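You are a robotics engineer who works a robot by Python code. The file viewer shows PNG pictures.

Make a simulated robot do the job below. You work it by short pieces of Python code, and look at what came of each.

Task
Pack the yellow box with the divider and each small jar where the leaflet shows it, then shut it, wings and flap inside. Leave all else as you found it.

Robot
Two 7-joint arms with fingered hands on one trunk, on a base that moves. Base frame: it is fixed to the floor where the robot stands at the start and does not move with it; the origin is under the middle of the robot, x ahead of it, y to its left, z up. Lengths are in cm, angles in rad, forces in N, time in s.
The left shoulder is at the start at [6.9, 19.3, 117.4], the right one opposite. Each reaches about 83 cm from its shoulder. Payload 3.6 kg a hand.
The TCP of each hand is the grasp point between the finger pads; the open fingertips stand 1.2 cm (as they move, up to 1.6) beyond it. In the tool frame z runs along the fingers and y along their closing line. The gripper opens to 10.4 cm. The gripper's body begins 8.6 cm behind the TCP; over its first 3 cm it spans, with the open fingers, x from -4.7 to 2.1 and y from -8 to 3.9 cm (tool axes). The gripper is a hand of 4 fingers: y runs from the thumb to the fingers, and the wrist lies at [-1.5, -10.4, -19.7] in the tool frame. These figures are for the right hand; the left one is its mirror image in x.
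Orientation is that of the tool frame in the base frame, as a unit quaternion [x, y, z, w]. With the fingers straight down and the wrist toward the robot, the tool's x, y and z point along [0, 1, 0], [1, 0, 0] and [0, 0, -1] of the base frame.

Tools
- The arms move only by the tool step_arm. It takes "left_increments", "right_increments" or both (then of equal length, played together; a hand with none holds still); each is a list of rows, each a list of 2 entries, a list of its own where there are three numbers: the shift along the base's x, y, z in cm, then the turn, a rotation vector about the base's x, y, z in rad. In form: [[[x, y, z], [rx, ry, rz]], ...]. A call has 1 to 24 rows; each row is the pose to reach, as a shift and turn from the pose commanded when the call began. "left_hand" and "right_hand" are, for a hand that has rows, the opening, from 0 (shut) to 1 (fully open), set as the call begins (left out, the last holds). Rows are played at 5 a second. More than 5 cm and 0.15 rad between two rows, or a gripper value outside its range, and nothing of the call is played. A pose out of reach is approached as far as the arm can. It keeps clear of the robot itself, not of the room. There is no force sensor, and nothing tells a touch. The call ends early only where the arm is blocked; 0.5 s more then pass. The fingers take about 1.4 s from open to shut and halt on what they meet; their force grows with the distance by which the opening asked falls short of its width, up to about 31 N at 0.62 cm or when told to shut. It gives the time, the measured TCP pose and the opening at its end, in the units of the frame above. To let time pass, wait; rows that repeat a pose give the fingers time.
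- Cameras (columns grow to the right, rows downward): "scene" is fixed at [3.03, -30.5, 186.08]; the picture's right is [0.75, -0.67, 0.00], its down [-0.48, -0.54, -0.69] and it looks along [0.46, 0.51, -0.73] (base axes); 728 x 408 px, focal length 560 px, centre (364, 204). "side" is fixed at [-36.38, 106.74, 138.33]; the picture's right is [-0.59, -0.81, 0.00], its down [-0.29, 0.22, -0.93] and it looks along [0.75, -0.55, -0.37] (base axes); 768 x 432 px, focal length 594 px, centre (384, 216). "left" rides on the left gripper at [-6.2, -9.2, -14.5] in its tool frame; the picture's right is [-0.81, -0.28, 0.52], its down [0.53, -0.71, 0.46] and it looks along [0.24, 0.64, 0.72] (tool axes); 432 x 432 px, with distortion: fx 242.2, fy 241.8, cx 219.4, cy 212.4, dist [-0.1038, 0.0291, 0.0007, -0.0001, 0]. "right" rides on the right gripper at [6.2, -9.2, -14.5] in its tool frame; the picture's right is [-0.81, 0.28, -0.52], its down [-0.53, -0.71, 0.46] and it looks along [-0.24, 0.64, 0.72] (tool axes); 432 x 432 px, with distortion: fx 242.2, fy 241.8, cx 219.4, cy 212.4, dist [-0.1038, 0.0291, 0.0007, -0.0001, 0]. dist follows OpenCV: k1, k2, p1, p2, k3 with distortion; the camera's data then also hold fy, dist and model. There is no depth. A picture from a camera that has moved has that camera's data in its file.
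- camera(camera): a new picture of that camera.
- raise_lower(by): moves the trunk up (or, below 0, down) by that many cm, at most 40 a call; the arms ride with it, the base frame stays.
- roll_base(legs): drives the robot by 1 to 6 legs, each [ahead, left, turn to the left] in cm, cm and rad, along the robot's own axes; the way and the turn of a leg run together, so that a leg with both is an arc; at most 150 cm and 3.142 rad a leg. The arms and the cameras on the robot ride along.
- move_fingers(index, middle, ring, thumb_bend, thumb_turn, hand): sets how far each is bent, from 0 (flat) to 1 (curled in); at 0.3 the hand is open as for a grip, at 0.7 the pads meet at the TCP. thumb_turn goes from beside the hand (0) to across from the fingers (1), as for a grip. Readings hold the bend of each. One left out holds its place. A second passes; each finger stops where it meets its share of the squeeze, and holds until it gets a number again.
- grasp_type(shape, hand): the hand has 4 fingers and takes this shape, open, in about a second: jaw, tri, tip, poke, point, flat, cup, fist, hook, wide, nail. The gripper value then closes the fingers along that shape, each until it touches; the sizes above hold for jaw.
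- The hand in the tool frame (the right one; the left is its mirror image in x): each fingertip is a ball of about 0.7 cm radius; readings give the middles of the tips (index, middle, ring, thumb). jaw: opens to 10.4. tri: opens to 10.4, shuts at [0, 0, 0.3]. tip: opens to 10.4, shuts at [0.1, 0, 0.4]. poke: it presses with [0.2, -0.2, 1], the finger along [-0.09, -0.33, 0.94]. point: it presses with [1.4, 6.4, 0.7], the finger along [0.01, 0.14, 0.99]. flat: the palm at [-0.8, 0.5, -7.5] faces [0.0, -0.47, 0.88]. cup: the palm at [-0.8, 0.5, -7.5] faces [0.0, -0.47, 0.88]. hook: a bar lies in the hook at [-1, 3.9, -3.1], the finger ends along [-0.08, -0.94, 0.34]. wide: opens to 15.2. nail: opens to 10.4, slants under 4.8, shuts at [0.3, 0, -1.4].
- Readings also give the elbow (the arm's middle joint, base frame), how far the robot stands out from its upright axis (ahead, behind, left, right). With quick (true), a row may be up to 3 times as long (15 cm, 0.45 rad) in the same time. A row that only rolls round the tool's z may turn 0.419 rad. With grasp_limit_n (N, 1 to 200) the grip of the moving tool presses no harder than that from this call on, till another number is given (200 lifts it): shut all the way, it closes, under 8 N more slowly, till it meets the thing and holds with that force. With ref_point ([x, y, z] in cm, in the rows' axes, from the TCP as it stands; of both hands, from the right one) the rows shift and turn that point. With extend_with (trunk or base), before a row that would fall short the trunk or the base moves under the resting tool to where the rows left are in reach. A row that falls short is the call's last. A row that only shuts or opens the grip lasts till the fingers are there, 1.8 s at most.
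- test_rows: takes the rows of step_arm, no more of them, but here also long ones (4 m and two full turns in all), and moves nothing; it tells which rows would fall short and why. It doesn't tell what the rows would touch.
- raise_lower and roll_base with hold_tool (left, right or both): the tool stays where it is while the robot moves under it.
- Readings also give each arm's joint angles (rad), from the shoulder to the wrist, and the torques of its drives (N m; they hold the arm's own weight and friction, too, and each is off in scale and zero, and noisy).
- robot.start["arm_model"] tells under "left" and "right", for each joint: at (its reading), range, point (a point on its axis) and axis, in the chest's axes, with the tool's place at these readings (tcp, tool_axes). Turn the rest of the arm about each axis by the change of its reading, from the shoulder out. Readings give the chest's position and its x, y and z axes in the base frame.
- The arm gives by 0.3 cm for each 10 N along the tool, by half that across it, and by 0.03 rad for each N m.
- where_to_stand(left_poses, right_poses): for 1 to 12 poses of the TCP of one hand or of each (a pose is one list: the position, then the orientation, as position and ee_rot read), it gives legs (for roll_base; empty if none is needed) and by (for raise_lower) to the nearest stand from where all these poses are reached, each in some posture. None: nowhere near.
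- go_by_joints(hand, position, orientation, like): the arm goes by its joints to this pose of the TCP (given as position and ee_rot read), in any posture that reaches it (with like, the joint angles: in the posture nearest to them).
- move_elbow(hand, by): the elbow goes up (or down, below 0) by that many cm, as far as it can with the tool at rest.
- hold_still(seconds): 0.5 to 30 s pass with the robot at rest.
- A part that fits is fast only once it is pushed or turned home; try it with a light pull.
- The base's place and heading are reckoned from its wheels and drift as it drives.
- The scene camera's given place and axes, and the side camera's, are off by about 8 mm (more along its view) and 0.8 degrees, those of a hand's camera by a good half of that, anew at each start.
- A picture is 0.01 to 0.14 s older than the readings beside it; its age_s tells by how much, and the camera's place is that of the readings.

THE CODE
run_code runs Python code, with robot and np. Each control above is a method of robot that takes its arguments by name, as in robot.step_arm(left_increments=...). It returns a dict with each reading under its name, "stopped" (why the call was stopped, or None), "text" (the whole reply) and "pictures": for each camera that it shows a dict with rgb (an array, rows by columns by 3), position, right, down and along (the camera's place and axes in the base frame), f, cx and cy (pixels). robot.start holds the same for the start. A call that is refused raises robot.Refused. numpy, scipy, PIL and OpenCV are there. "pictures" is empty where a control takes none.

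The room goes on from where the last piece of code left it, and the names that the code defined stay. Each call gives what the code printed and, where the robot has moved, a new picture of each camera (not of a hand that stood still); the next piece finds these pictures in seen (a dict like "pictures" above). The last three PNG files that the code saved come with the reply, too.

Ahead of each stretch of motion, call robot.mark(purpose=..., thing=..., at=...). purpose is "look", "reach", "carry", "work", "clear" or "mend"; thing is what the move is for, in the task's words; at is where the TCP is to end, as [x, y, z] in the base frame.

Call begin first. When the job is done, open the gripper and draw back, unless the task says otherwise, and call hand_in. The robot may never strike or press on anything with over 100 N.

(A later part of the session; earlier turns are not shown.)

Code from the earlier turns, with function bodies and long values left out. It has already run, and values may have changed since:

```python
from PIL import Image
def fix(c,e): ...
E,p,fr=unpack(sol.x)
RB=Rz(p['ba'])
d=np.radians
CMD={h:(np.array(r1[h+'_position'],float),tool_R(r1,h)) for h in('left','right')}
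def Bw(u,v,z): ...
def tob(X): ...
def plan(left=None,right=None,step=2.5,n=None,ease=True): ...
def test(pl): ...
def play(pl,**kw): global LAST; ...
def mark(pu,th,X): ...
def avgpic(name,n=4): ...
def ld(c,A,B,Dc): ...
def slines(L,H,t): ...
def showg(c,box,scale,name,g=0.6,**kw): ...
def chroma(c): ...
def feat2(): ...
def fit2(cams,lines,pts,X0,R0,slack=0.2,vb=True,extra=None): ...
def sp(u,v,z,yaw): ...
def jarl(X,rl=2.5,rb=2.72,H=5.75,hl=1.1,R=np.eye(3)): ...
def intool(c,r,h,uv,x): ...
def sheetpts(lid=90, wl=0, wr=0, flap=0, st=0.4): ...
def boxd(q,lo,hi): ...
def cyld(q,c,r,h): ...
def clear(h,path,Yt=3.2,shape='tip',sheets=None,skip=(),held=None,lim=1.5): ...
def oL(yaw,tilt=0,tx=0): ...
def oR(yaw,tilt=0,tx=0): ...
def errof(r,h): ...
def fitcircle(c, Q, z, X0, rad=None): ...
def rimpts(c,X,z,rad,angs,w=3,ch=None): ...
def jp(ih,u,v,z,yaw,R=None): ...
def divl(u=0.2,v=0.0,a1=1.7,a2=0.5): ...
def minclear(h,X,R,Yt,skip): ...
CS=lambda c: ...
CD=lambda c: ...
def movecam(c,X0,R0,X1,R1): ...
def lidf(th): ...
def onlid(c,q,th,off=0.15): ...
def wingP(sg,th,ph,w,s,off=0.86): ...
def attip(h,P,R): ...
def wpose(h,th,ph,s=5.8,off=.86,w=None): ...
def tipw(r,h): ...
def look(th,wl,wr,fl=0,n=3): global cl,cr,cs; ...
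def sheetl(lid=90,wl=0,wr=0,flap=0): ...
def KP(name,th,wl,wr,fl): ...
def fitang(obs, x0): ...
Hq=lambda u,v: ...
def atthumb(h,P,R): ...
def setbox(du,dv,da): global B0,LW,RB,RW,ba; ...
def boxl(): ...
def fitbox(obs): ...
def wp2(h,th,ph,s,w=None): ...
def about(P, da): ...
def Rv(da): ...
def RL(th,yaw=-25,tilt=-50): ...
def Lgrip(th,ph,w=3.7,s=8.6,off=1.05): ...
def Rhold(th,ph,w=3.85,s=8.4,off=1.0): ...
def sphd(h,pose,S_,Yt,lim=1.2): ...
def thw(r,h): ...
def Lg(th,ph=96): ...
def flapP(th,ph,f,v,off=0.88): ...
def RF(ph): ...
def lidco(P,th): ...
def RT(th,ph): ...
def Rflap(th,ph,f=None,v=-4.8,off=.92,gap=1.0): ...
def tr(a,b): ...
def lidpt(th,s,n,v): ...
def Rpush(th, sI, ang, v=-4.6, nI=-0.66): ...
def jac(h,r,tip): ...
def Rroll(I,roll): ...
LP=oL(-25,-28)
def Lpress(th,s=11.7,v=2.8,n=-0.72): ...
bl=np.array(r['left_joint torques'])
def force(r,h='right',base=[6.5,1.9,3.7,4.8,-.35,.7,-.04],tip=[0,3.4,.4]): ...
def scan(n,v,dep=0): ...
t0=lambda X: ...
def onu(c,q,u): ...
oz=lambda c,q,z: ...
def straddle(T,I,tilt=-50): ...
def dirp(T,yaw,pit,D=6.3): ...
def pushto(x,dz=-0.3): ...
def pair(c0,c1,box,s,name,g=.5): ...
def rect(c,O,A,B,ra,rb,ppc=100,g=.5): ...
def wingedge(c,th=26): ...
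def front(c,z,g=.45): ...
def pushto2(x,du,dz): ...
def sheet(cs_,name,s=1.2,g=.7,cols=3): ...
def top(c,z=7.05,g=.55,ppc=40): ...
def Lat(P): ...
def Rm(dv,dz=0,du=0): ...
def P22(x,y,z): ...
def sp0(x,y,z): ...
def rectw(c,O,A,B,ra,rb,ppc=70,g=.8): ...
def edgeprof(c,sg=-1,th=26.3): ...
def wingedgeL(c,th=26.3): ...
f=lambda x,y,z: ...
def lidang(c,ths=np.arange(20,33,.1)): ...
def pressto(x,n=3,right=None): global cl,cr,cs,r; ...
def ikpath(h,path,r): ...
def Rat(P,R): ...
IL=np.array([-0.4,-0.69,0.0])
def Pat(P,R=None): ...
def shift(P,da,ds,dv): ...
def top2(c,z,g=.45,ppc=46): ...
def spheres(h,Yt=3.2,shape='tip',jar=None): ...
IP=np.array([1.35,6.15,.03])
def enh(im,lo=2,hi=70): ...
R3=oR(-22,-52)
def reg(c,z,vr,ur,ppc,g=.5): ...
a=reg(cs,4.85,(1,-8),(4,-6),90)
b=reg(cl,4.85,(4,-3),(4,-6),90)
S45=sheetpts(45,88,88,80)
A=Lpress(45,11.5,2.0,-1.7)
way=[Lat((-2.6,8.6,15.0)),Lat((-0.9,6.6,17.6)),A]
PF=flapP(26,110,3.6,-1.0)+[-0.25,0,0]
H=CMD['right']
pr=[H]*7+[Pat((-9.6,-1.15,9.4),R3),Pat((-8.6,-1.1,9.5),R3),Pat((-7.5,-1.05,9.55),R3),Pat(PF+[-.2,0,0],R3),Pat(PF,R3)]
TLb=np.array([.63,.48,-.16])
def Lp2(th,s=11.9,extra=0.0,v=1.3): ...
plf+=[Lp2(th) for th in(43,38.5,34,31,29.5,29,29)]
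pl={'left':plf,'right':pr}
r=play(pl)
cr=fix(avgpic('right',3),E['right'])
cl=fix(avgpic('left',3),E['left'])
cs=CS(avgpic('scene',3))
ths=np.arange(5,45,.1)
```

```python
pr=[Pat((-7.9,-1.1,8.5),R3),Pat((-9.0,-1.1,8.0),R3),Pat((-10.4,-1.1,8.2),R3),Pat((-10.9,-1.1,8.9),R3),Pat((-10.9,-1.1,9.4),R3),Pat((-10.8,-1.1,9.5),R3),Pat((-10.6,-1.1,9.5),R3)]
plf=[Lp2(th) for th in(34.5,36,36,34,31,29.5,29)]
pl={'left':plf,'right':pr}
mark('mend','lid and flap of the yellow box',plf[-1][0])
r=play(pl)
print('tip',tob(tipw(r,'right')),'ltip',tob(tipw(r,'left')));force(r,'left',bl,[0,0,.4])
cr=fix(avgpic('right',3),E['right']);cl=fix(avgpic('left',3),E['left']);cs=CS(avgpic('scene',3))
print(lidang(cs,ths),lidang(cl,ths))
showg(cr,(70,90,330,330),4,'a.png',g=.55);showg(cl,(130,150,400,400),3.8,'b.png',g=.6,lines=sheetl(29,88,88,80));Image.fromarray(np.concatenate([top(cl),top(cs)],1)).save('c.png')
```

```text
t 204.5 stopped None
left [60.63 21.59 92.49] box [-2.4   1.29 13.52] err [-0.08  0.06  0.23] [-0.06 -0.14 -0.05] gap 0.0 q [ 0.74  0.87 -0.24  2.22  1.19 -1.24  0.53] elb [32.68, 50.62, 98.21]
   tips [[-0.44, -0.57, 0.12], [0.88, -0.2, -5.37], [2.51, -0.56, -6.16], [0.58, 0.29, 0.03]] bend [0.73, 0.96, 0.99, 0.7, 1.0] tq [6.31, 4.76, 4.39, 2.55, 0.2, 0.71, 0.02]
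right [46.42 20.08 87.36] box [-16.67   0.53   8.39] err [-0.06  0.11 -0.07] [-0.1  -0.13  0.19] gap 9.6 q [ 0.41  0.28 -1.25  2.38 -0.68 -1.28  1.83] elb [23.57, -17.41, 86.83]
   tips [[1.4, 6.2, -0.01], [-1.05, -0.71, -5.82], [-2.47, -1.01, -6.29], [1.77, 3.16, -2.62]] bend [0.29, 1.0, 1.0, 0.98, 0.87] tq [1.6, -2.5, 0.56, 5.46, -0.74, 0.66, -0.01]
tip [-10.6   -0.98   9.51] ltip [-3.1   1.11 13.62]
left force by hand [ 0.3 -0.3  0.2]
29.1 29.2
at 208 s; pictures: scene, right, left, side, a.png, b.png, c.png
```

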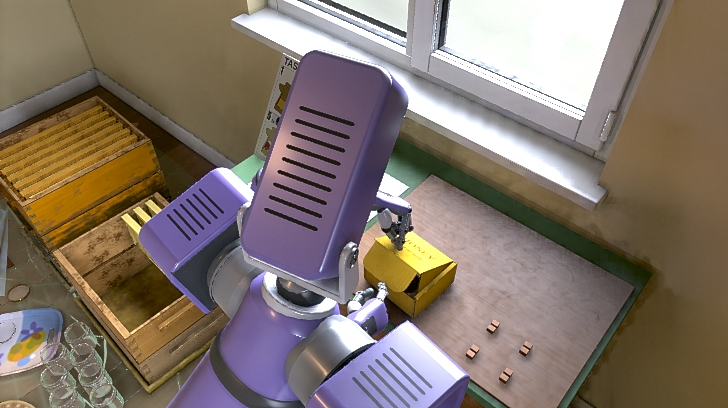

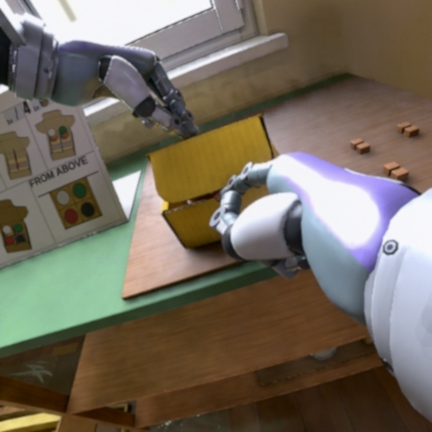

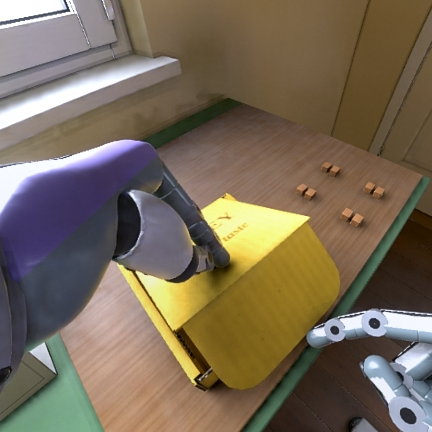

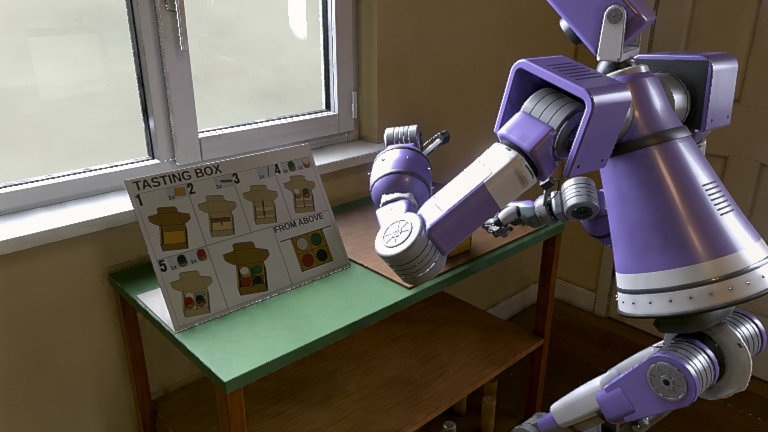

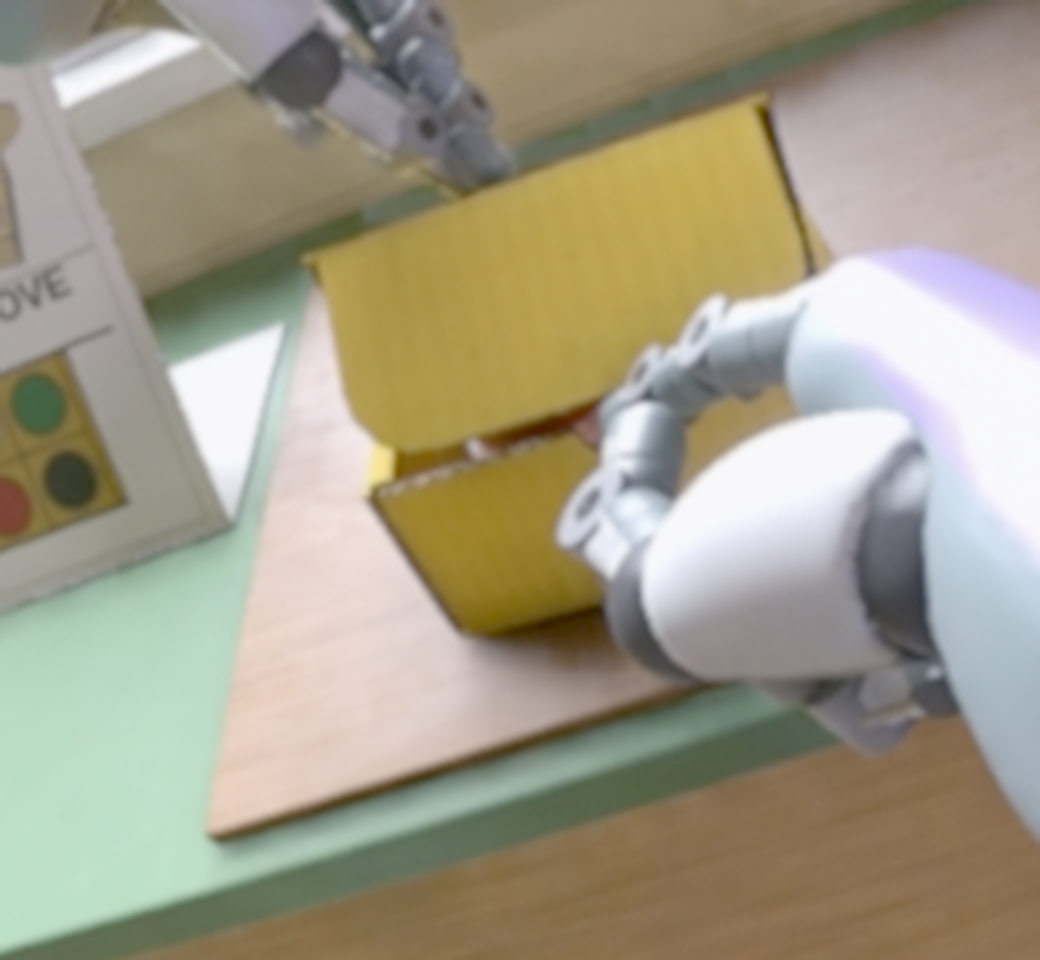

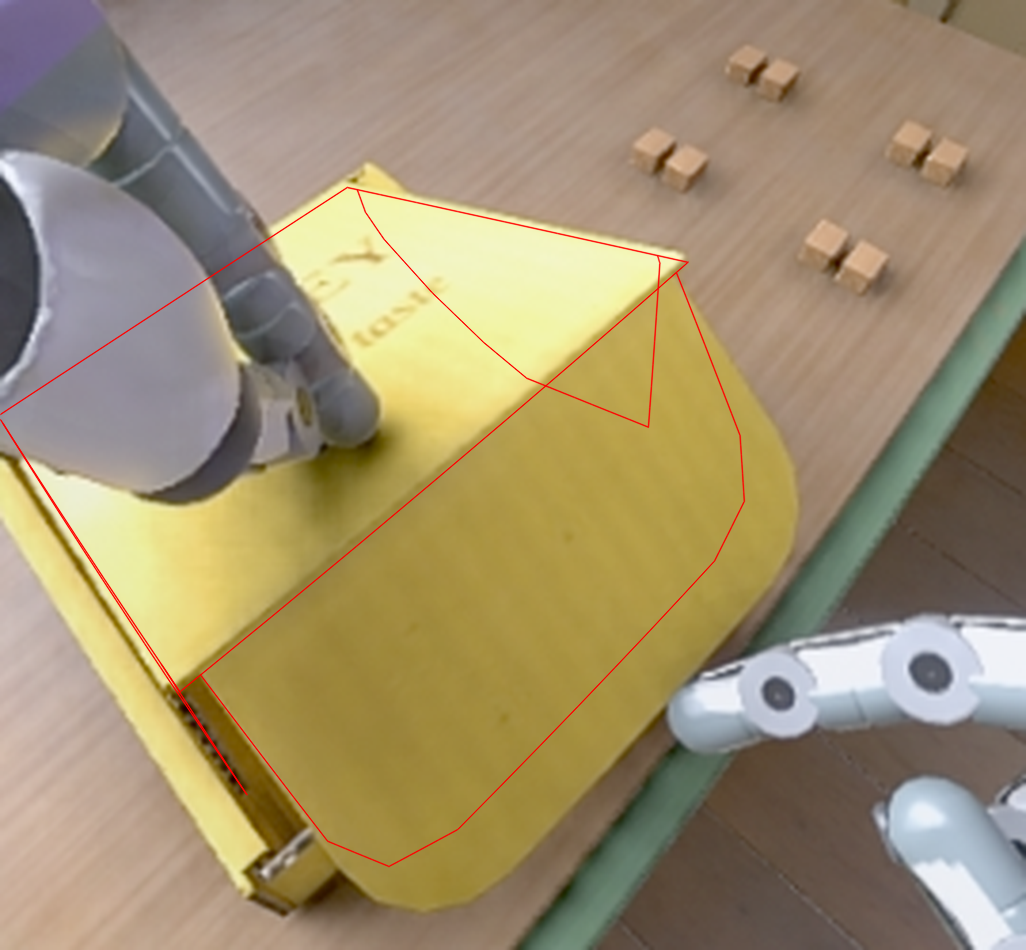

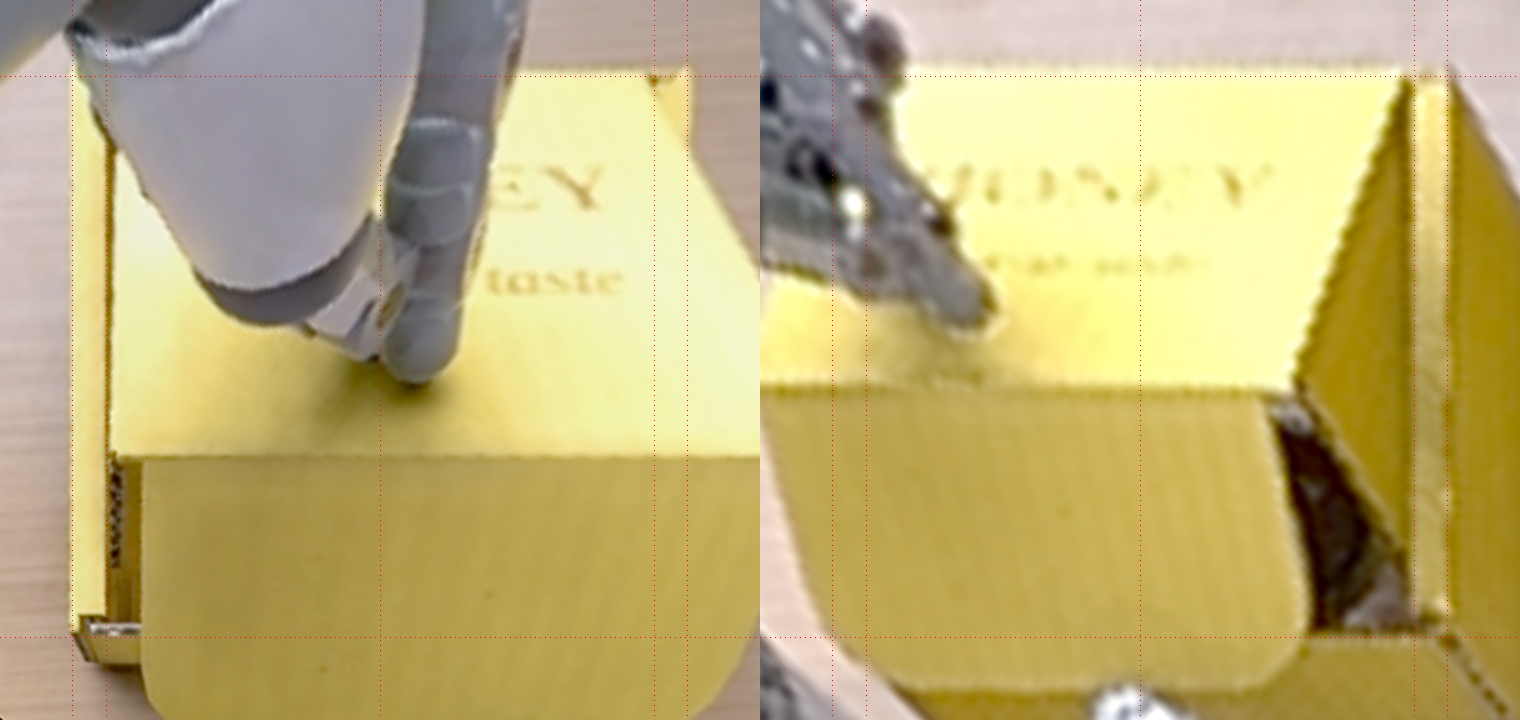

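```python
way=[Pat((-10.4,-1,11.0),R3),Pat(flapP(29,70,4.9,-1.0,off=1.1),R3),Pat(flapP(29,84,4.6,-1.0),R3),Pat(flapP(29,97,4.4,-1.0,off=1.0),R3),Pat(PF+[0.05,0,0.05],R3)]
pr=plan(right=way,n=7)['right']
for p in pr: print(tob(p[0]+p[1]@IP))
mark('work','flap of the yellow box',pr[-1][0])
r=play({'right':pr})
print('tip',tob(tipw(r,'right')));force(r,'left',bl,[0,0,.4])
cr=fix(avgpic('right',2),E['right']);cl=fix(avgpic('left',3),E['left']);cs=CS(avgpic('scene',2))
print(lidang(cs,ths),lidang(cl,ths))
showg(cr,(70,90,330,330),4,'a.png',g=.55);showg(cl,(130,150,400,400),3.8,'b.png',g=.6,lines=sheetl(29,88,88,108));Image.fromarray(np.concatenate([top(cl),top(cs)],1)).save('c.png')
```

```text
[-10.56  -1.05  10.34]
[-10.41  -1.    10.99]
[-9.52 -1.   11.24]
[-8.68 -1.   10.9 ]
[-7.94 -1.   10.23]
[-7.2  -1.    9.85]
[-6.6  -1.    9.59]
t 210.2 stopped None
right [50.49 20.43 87.5 ] box [-12.59   0.66   8.53] err [ 0.02  0.15 -0.01] [-0.16 -0.23  0.21] gap 9.6 q [ 0.49  0.25 -1.16  2.33 -0.55 -1.26  1.8 ] elb [26.15, -16.49, 86.46]
   tips [[1.4, 6.2, -0.01], [-1.05, -0.71, -5.82], [-2.47, -1.01, -6.29], [1.77, 3.16, -2.62]] bend [0.29, 1.0, 1.0, 0.98, 0.87] tq [3.22, -1.77, 1.66, 4.89, -0.69, 0.62, 0.0]
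tip [-6.52 -0.84  9.67]
left force by hand [ 0.1 -0.   0.3]
28.5 28.6
at 213 s; pictures: scene, right, side, a.png, b.png, c.png
```

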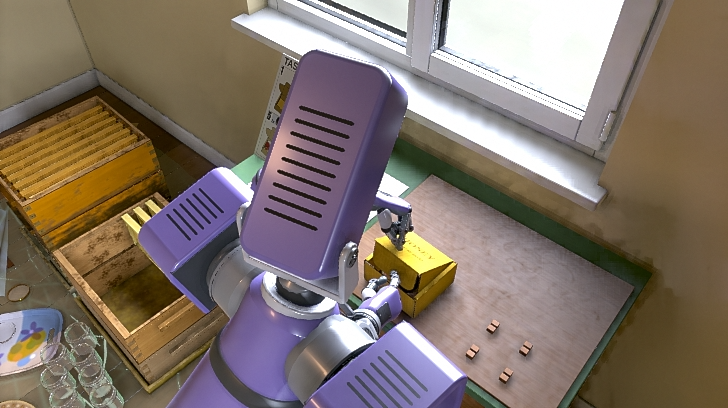

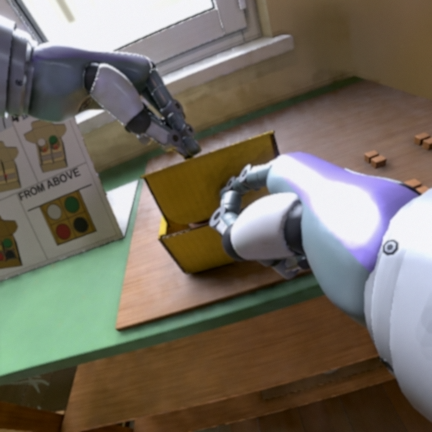

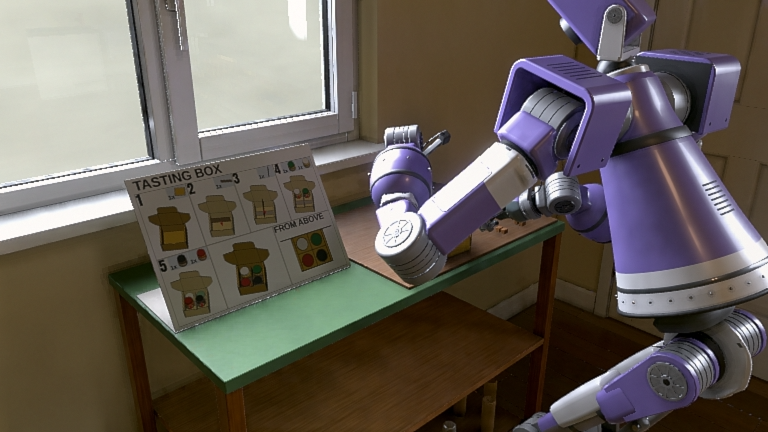

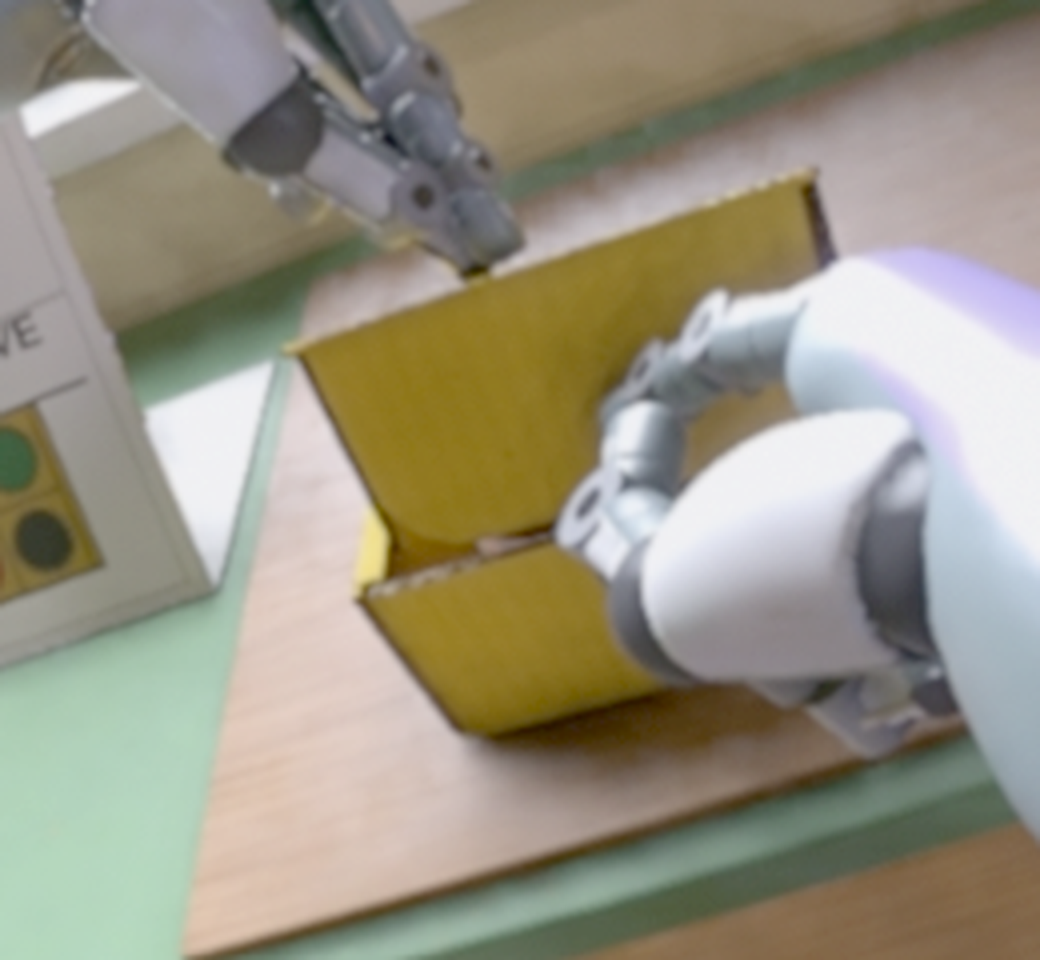

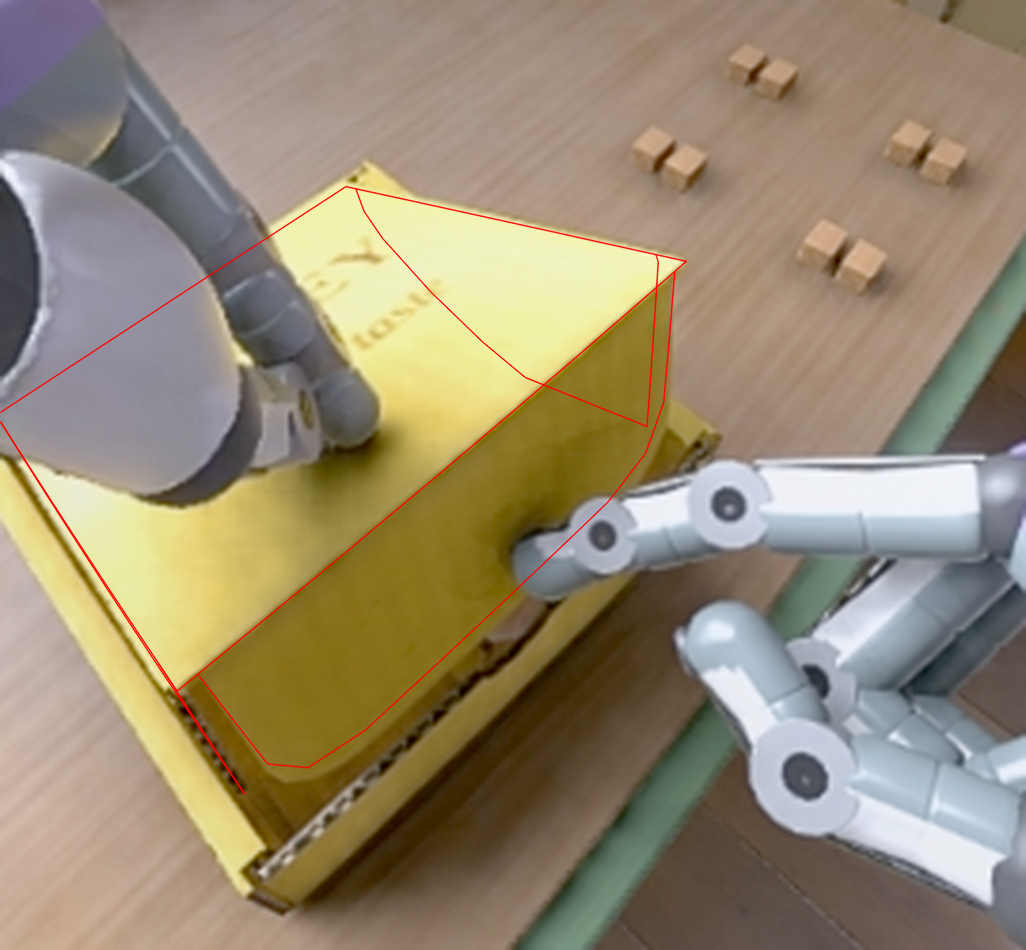

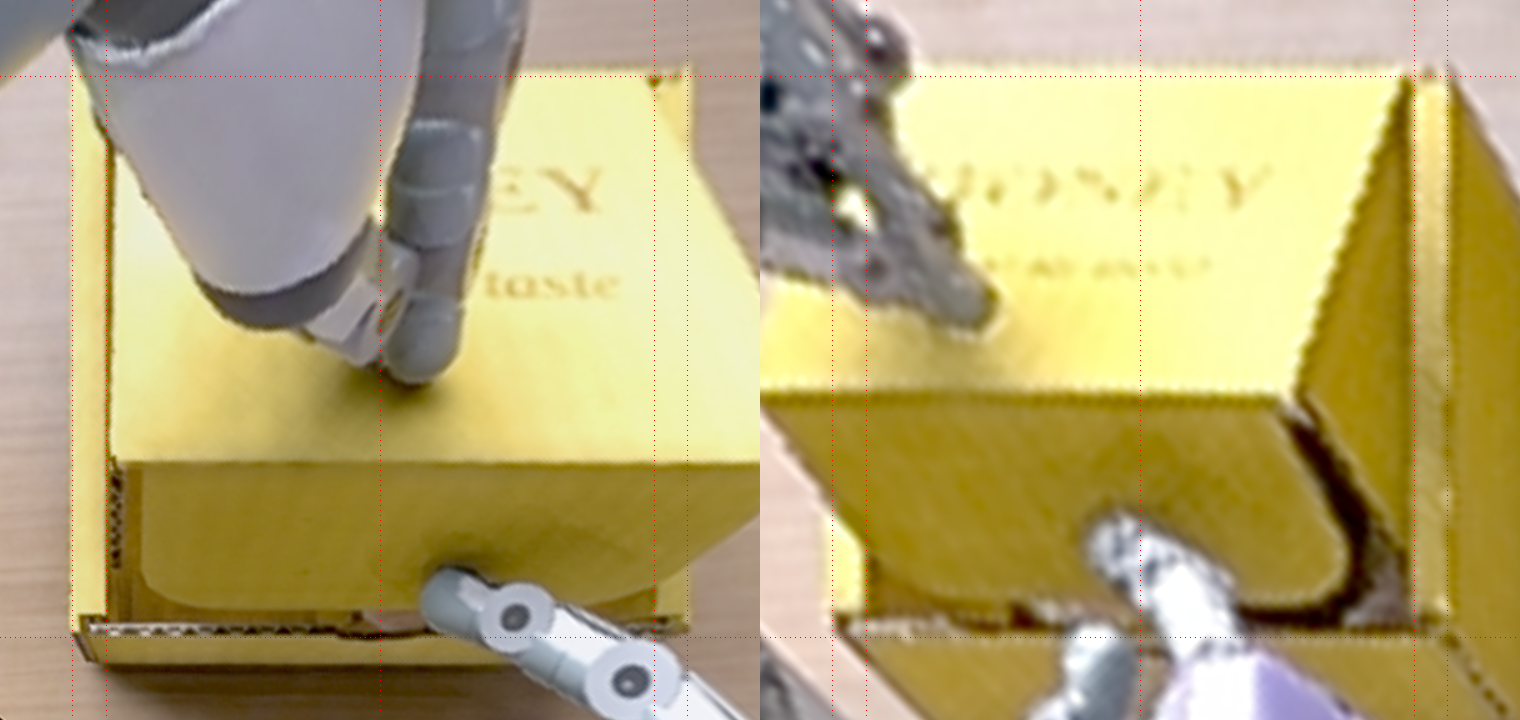

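```python
plf=[Lp2(th) for th in(27.3,25.5,24)]
H=CMD['right'];pr=[(H[0]+RB@[a,0,b],H[1]) for a,b in((0,-.1),(-.05,-.3),(-.15,-.5))]
mark('work','lid of the yellow box',plf[-1][0])
r=play({'left':plf,'right':pr})
print('tip',tob(tipw(r,'right')));force(r,'left',bl,[0,0,.4])
cr=fix(avgpic('right',2),E['right']);cl=fix(avgpic('left',2),E['left']);cs=CS(avgpic('scene',2))
print(lidang(cs,ths),lidang(cl,ths))
showg(cl,(130,150,400,400),3.8,'b.png',g=.6);Image.fromarray(np.concatenate([top(cl),top(cs)],1)).save('c.png')
```

```text
t 214.2 stopped None
left [60.04 21.58 91.7 ] box [-2.99  1.31 12.73] err [-0.14  0.07  0.34] [-0.06 -0.14 -0.05] gap 0.0 q [ 0.7   0.87 -0.24  2.23  1.18 -1.22  0.52] elb [31.87, 50.81, 97.87]
   tips [[-0.23, -0.16, 0.14], [0.91, -0.35, -4.66], [2.46, -0.72, -5.51], [0.69, 0.07, 0.06]] bend [0.71, 0.93, 0.95, 0.7, 1.0] tq [5.07, 5.11, 3.8, 2.07, 0.12, 0.49, -0.04]
right [50.24 20.4  87.01] box [-12.84   0.65   8.04] err [-0.08  0.13 -0.  ] [-0.06 -0.1   0.11] gap 9.6 q [ 0.49  0.26 -1.17  2.32 -0.56 -1.25  1.82] elb [26.11, -16.78, 86.68]
   tips [[1.27, 6.31, -0.08], [-1.05, -0.71, -5.82], [-2.47, -1.01, -6.29], [1.77, 3.16, -2.62]] bend [0.29, 1.0, 1.0, 0.98, 0.87] tq [3.46, -2.47, 1.58, 5.67, -0.87, 0.93, 0.06]
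tip [-6.72 -1.04  9.1 ]
left force by hand [ 0.3 -0.5 -2.3]
23.4 23.2
at 216 s; pictures: scene, right, left, side, b.png, c.png
```

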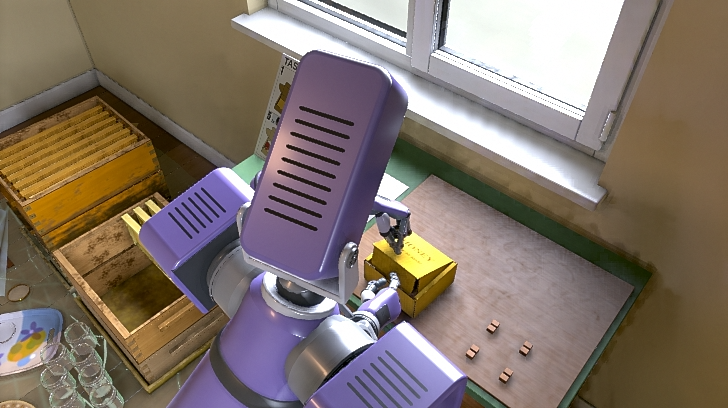

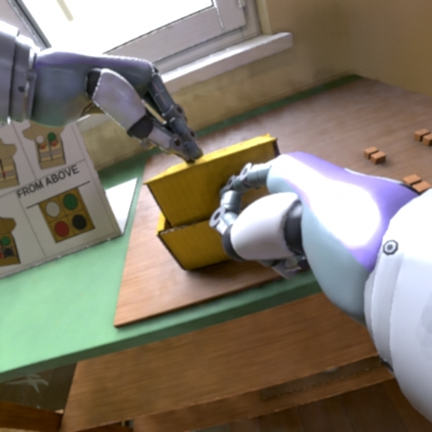

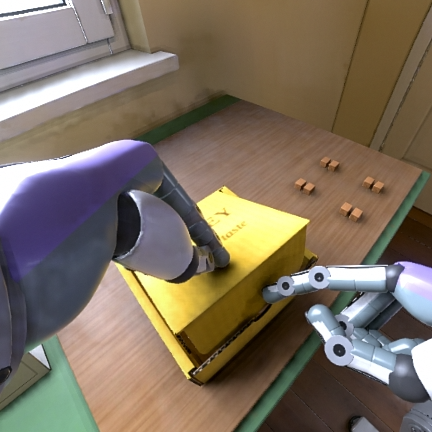

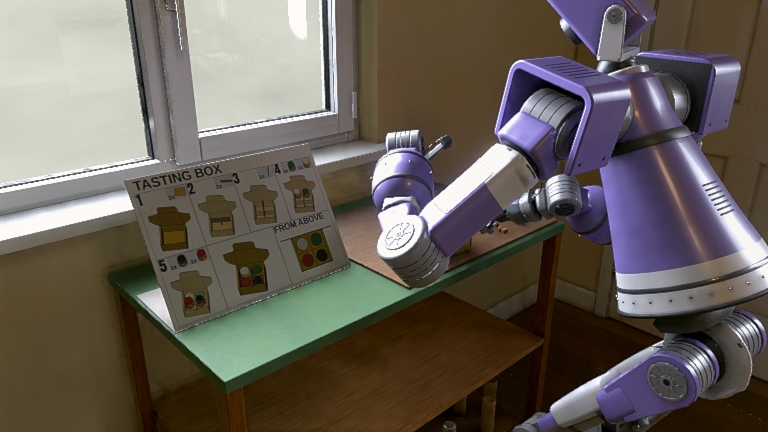

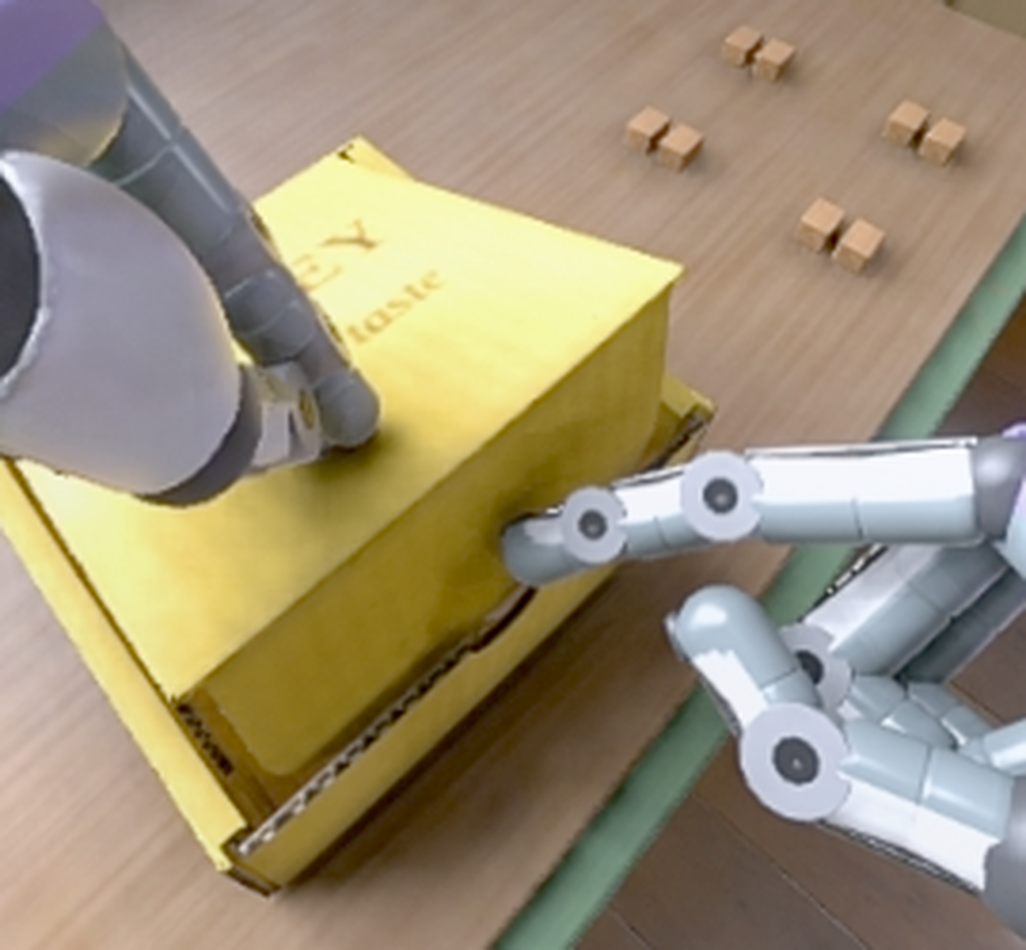

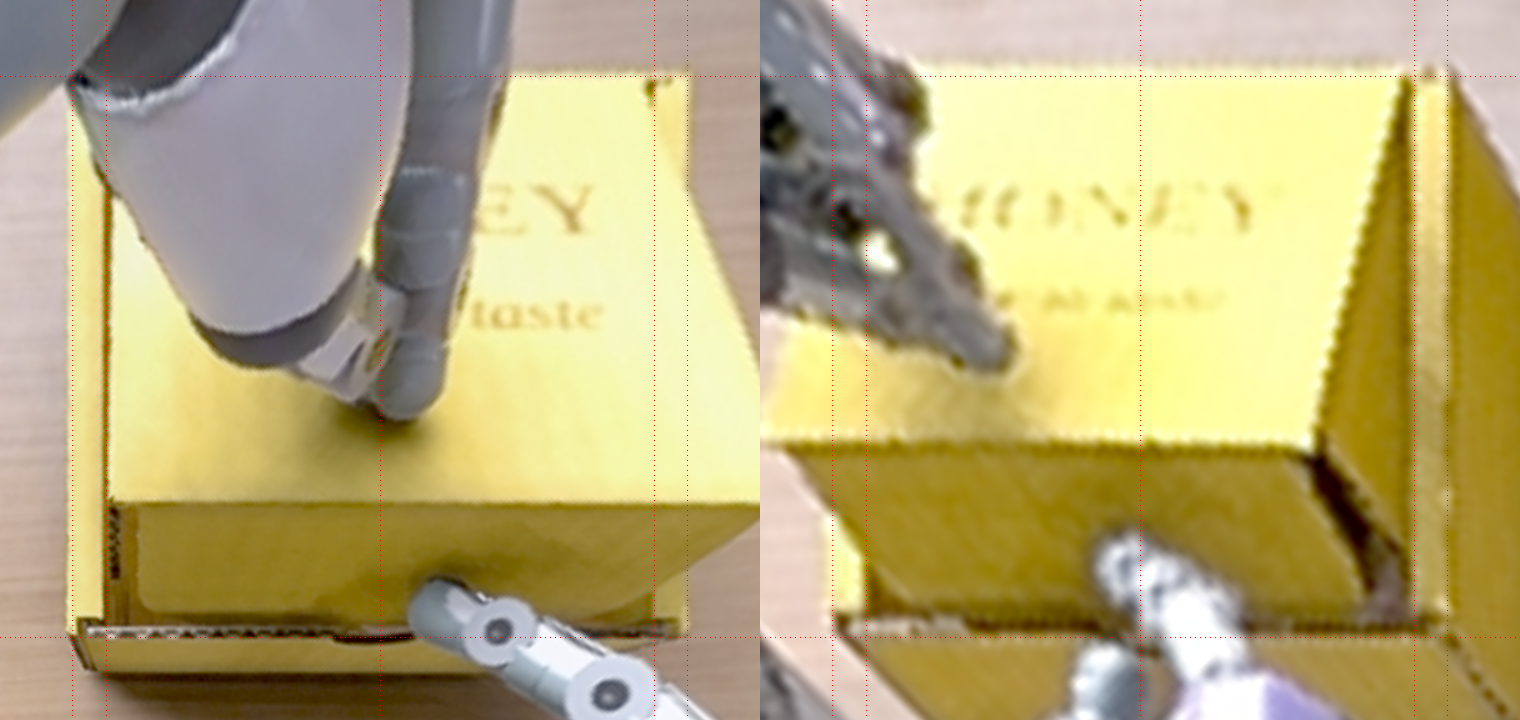

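```python
plf=[Lp2(th) for th in(23.8,22.5,20.5,18,15.7,14)]
pr=plan(right=[Pat((-8.3,-1.2,9.3),R3),Pat((-10.8,-3.0,10.3),R3)],n=6,ease=False)['right']
mark('work','lid of the yellow box',plf[-1][0])
r=play({'left':plf,'right':pr})
force(r,'left',bl,[0,0,.4])
cr=fix(avgpic('right',2),E['right']);cl=fix(avgpic('left',2),E['left']);cs=CS(avgpic('scene',2))
print(lidang(cs,ths),lidang(cl,ths))
showg(cr,(70,90,330,330),4,'a.png',g=.55);showg(cl,(130,150,400,400),3.8,'b.png',g=.6);Image.fromarray(np.concatenate([top(cl),top(cs)],1)).save('c.png')
```

```text
t 218.6 stopped None
left [59.38 21.59 89.64] box [-3.65  1.36 10.67] err [0.01 0.13 0.19] [-0.06 -0.14 -0.05] gap 0.0 q [ 0.62  0.86 -0.23  2.23  1.15 -1.18  0.48] elb [30.34, 50.44, 97.07]
   tips [[-0.29, -0.1, 0.28], [0.91, -0.35, -4.66], [2.46, -0.72, -5.51], [0.69, 0.07, 0.06]] bend [0.71, 0.93, 0.95, 0.7, 1.0] tq [5.32, 4.9, 3.42, 2.67, 0.14, 0.32, 0.02]
right [46.4  18.11 88.19] box [-16.8   -1.44   9.22] err [ 0.02  0.05 -0.04] [-0.09 -0.06  0.05] gap 0.0 q [ 0.4   0.34 -1.23  2.45 -0.66 -1.29  1.82] elb [22.97, -19.05, 87.21]
   tips [[1.38, 6.27, 0.0], [-1.05, -0.71, -5.82], [-2.47, -1.01, -6.29], [1.77, 3.16, -2.62]] bend [0.28, 1.0, 1.0, 0.98, 0.87] tq [1.7, -1.98, 0.72, 5.48, -0.6, 0.7, -0.08]
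left force by hand [-0.5 -0.5 -2. ]
12.0 12.3
at 221 s; pictures: scene, right, left, side, a.png, b.png, c.png
```

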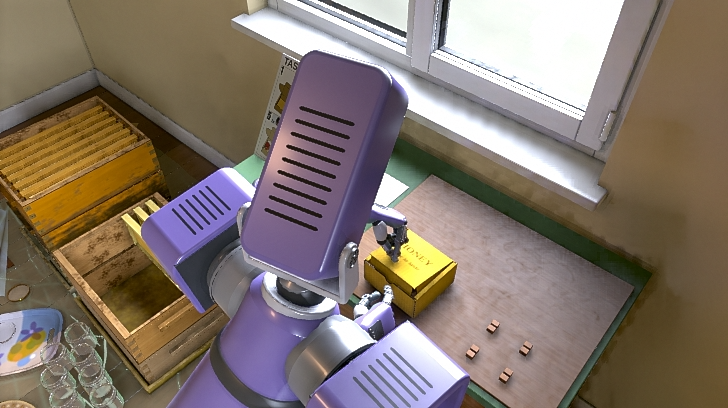

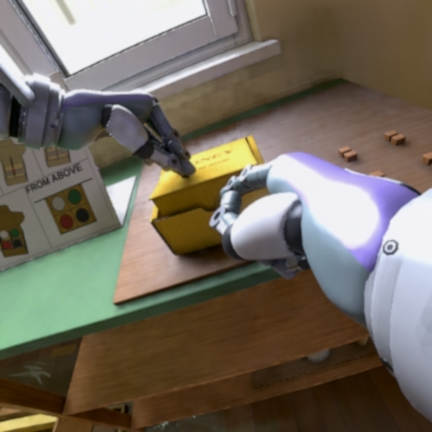

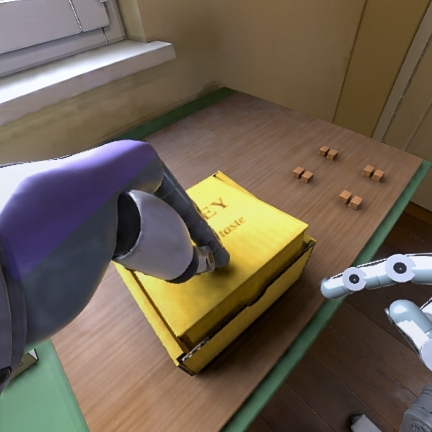

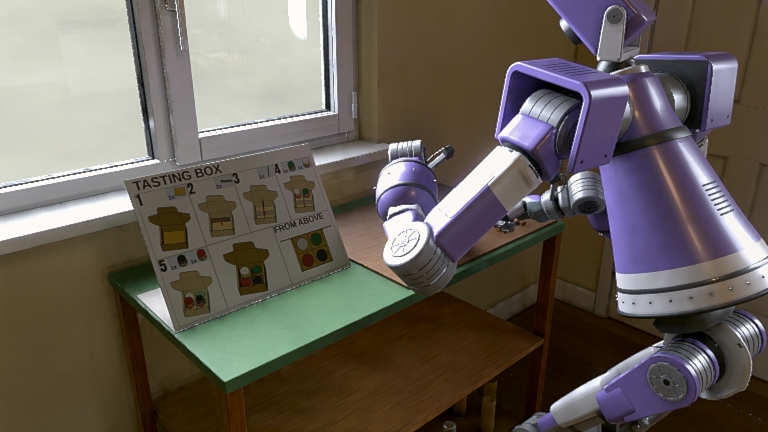

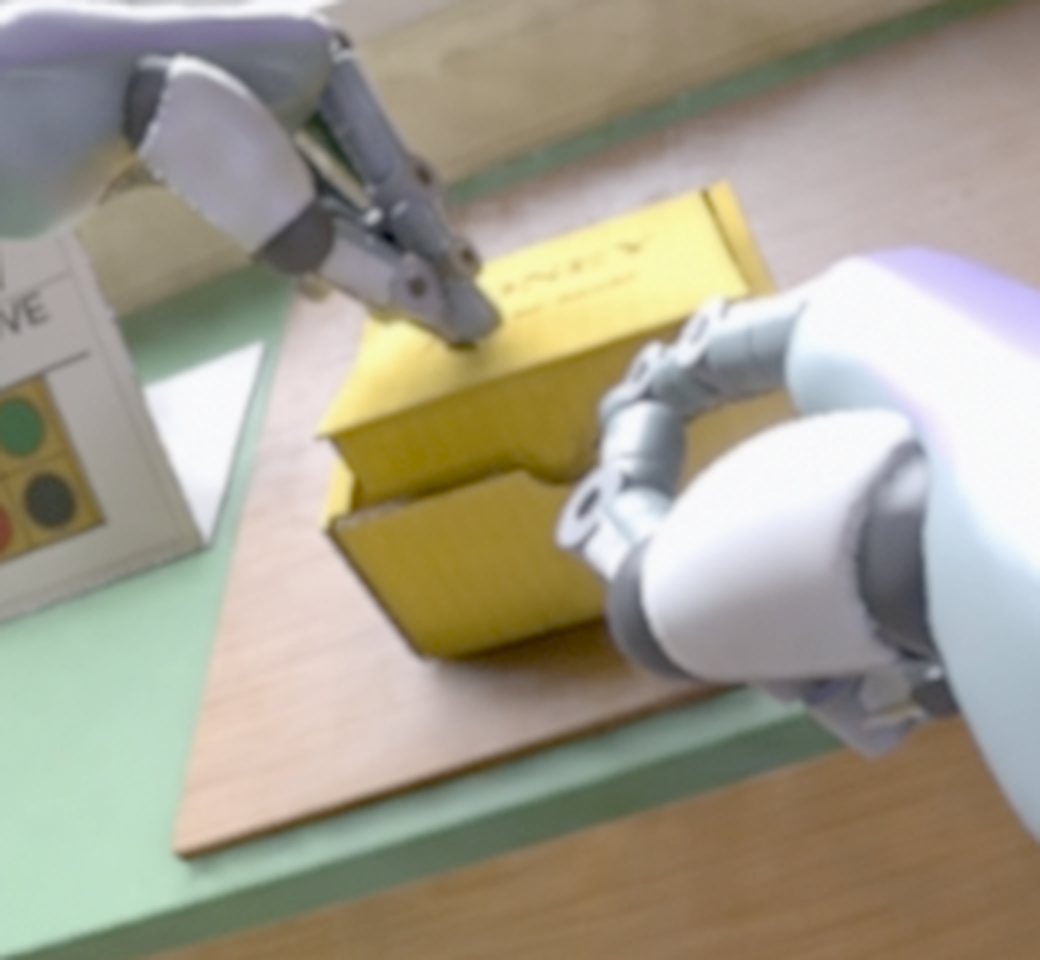

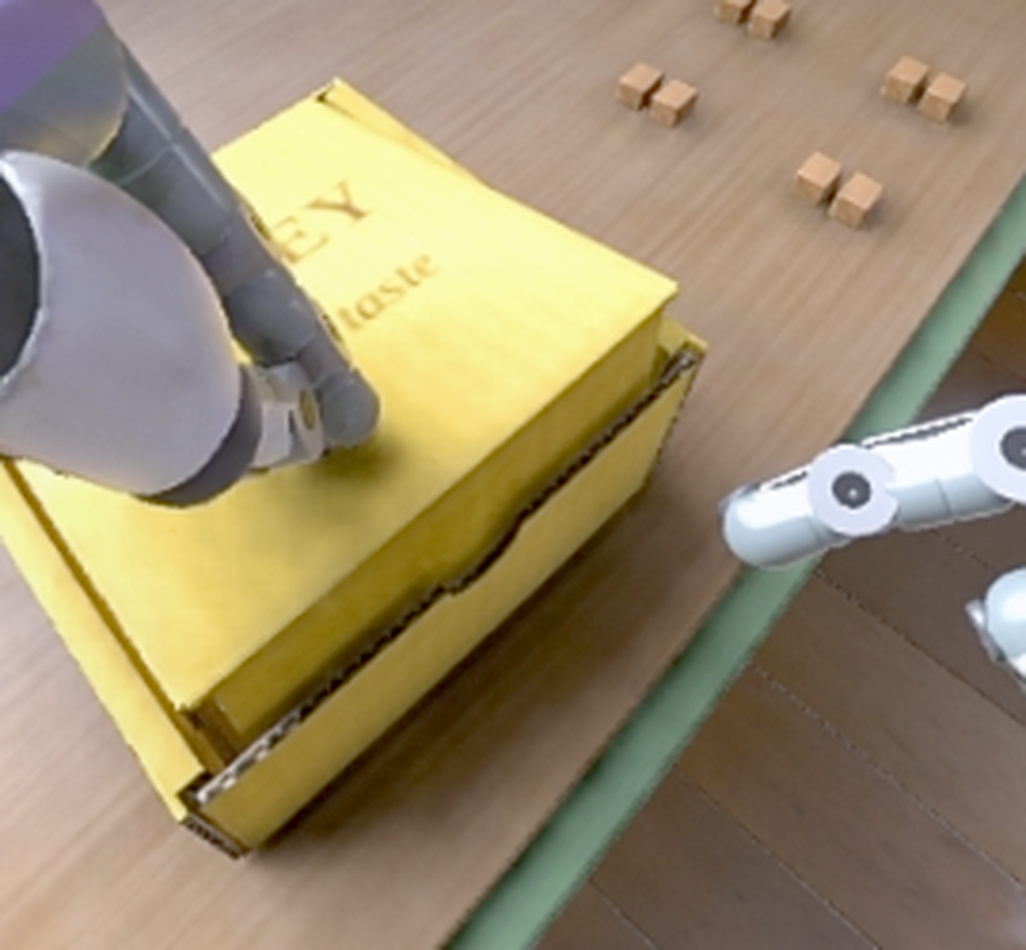

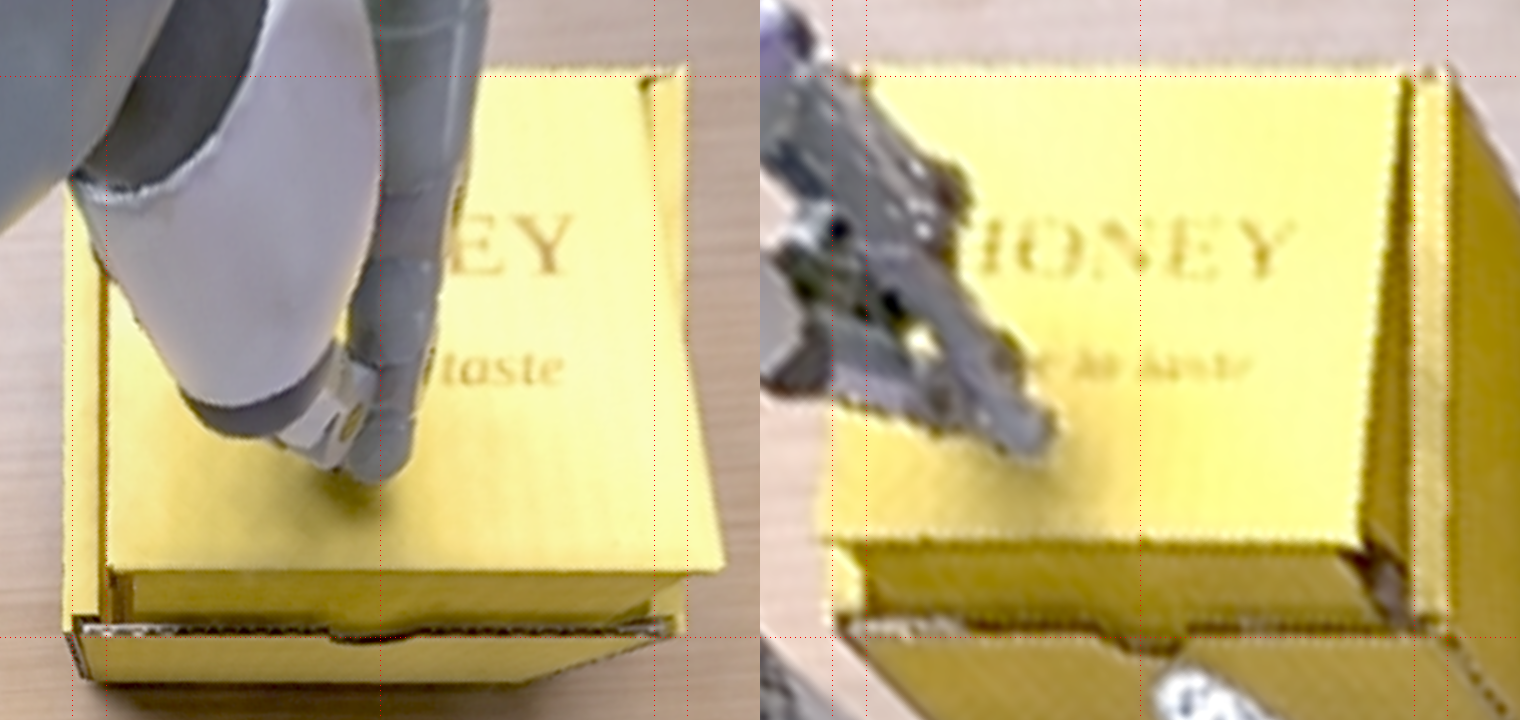

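```python
plf=[Lp2(th) for th in(11,7.5,4.5,2.3,1.0)]
mark('work','lid of the yellow box',plf[-1][0])
r=play({'left':plf})
force(r,'left',bl,[0,0,.4]);print(tob(tipw(r,'left')),tob(thw(r,'left')))
cr=fix(avgpic('right',3),E['right']);cl=fix(avgpic('left',2),E['left']);cs=CS(avgpic('scene',3))
L=boxl()+[[Bw(*lidpt(0,13.5,-.14,6.5)),Bw(*lidpt(0,13.5,-.14,-6.5))]]
showg(cr,(110,110,300,280),5.4,'a.png',g=.7);showg(cl,(130,150,400,400),3.8,'b.png',g=.8);showg(cs,(350,225,475,330),8,'c.png',g=1)
```

```text
t 222.8 stopped None
left [58.81 21.51 87.46] box [-4.23  1.31  8.49] err [-0.02  0.07  0.34] [-0.06 -0.14 -0.05] gap 0.0 q [ 0.56  0.85 -0.24  2.22  1.11 -1.13  0.45] elb [29.14, 49.94, 96.47]
   tips [[-0.29, -0.1, 0.28], [0.91, -0.35, -4.66], [2.46, -0.72, -5.51], [0.69, 0.07, 0.06]] bend [0.71, 0.93, 0.95, 0.7, 1.0] tq [4.62, 4.93, 3.49, 2.54, 0.09, 0.48, -0.05]
left force by hand [ 0.2 -1.3 -3. ]
[-4.47  0.99  8.38] [-3.93  1.81  8.11]
at 226 s; pictures: scene, left, side, a.png, b.png, c.png
```

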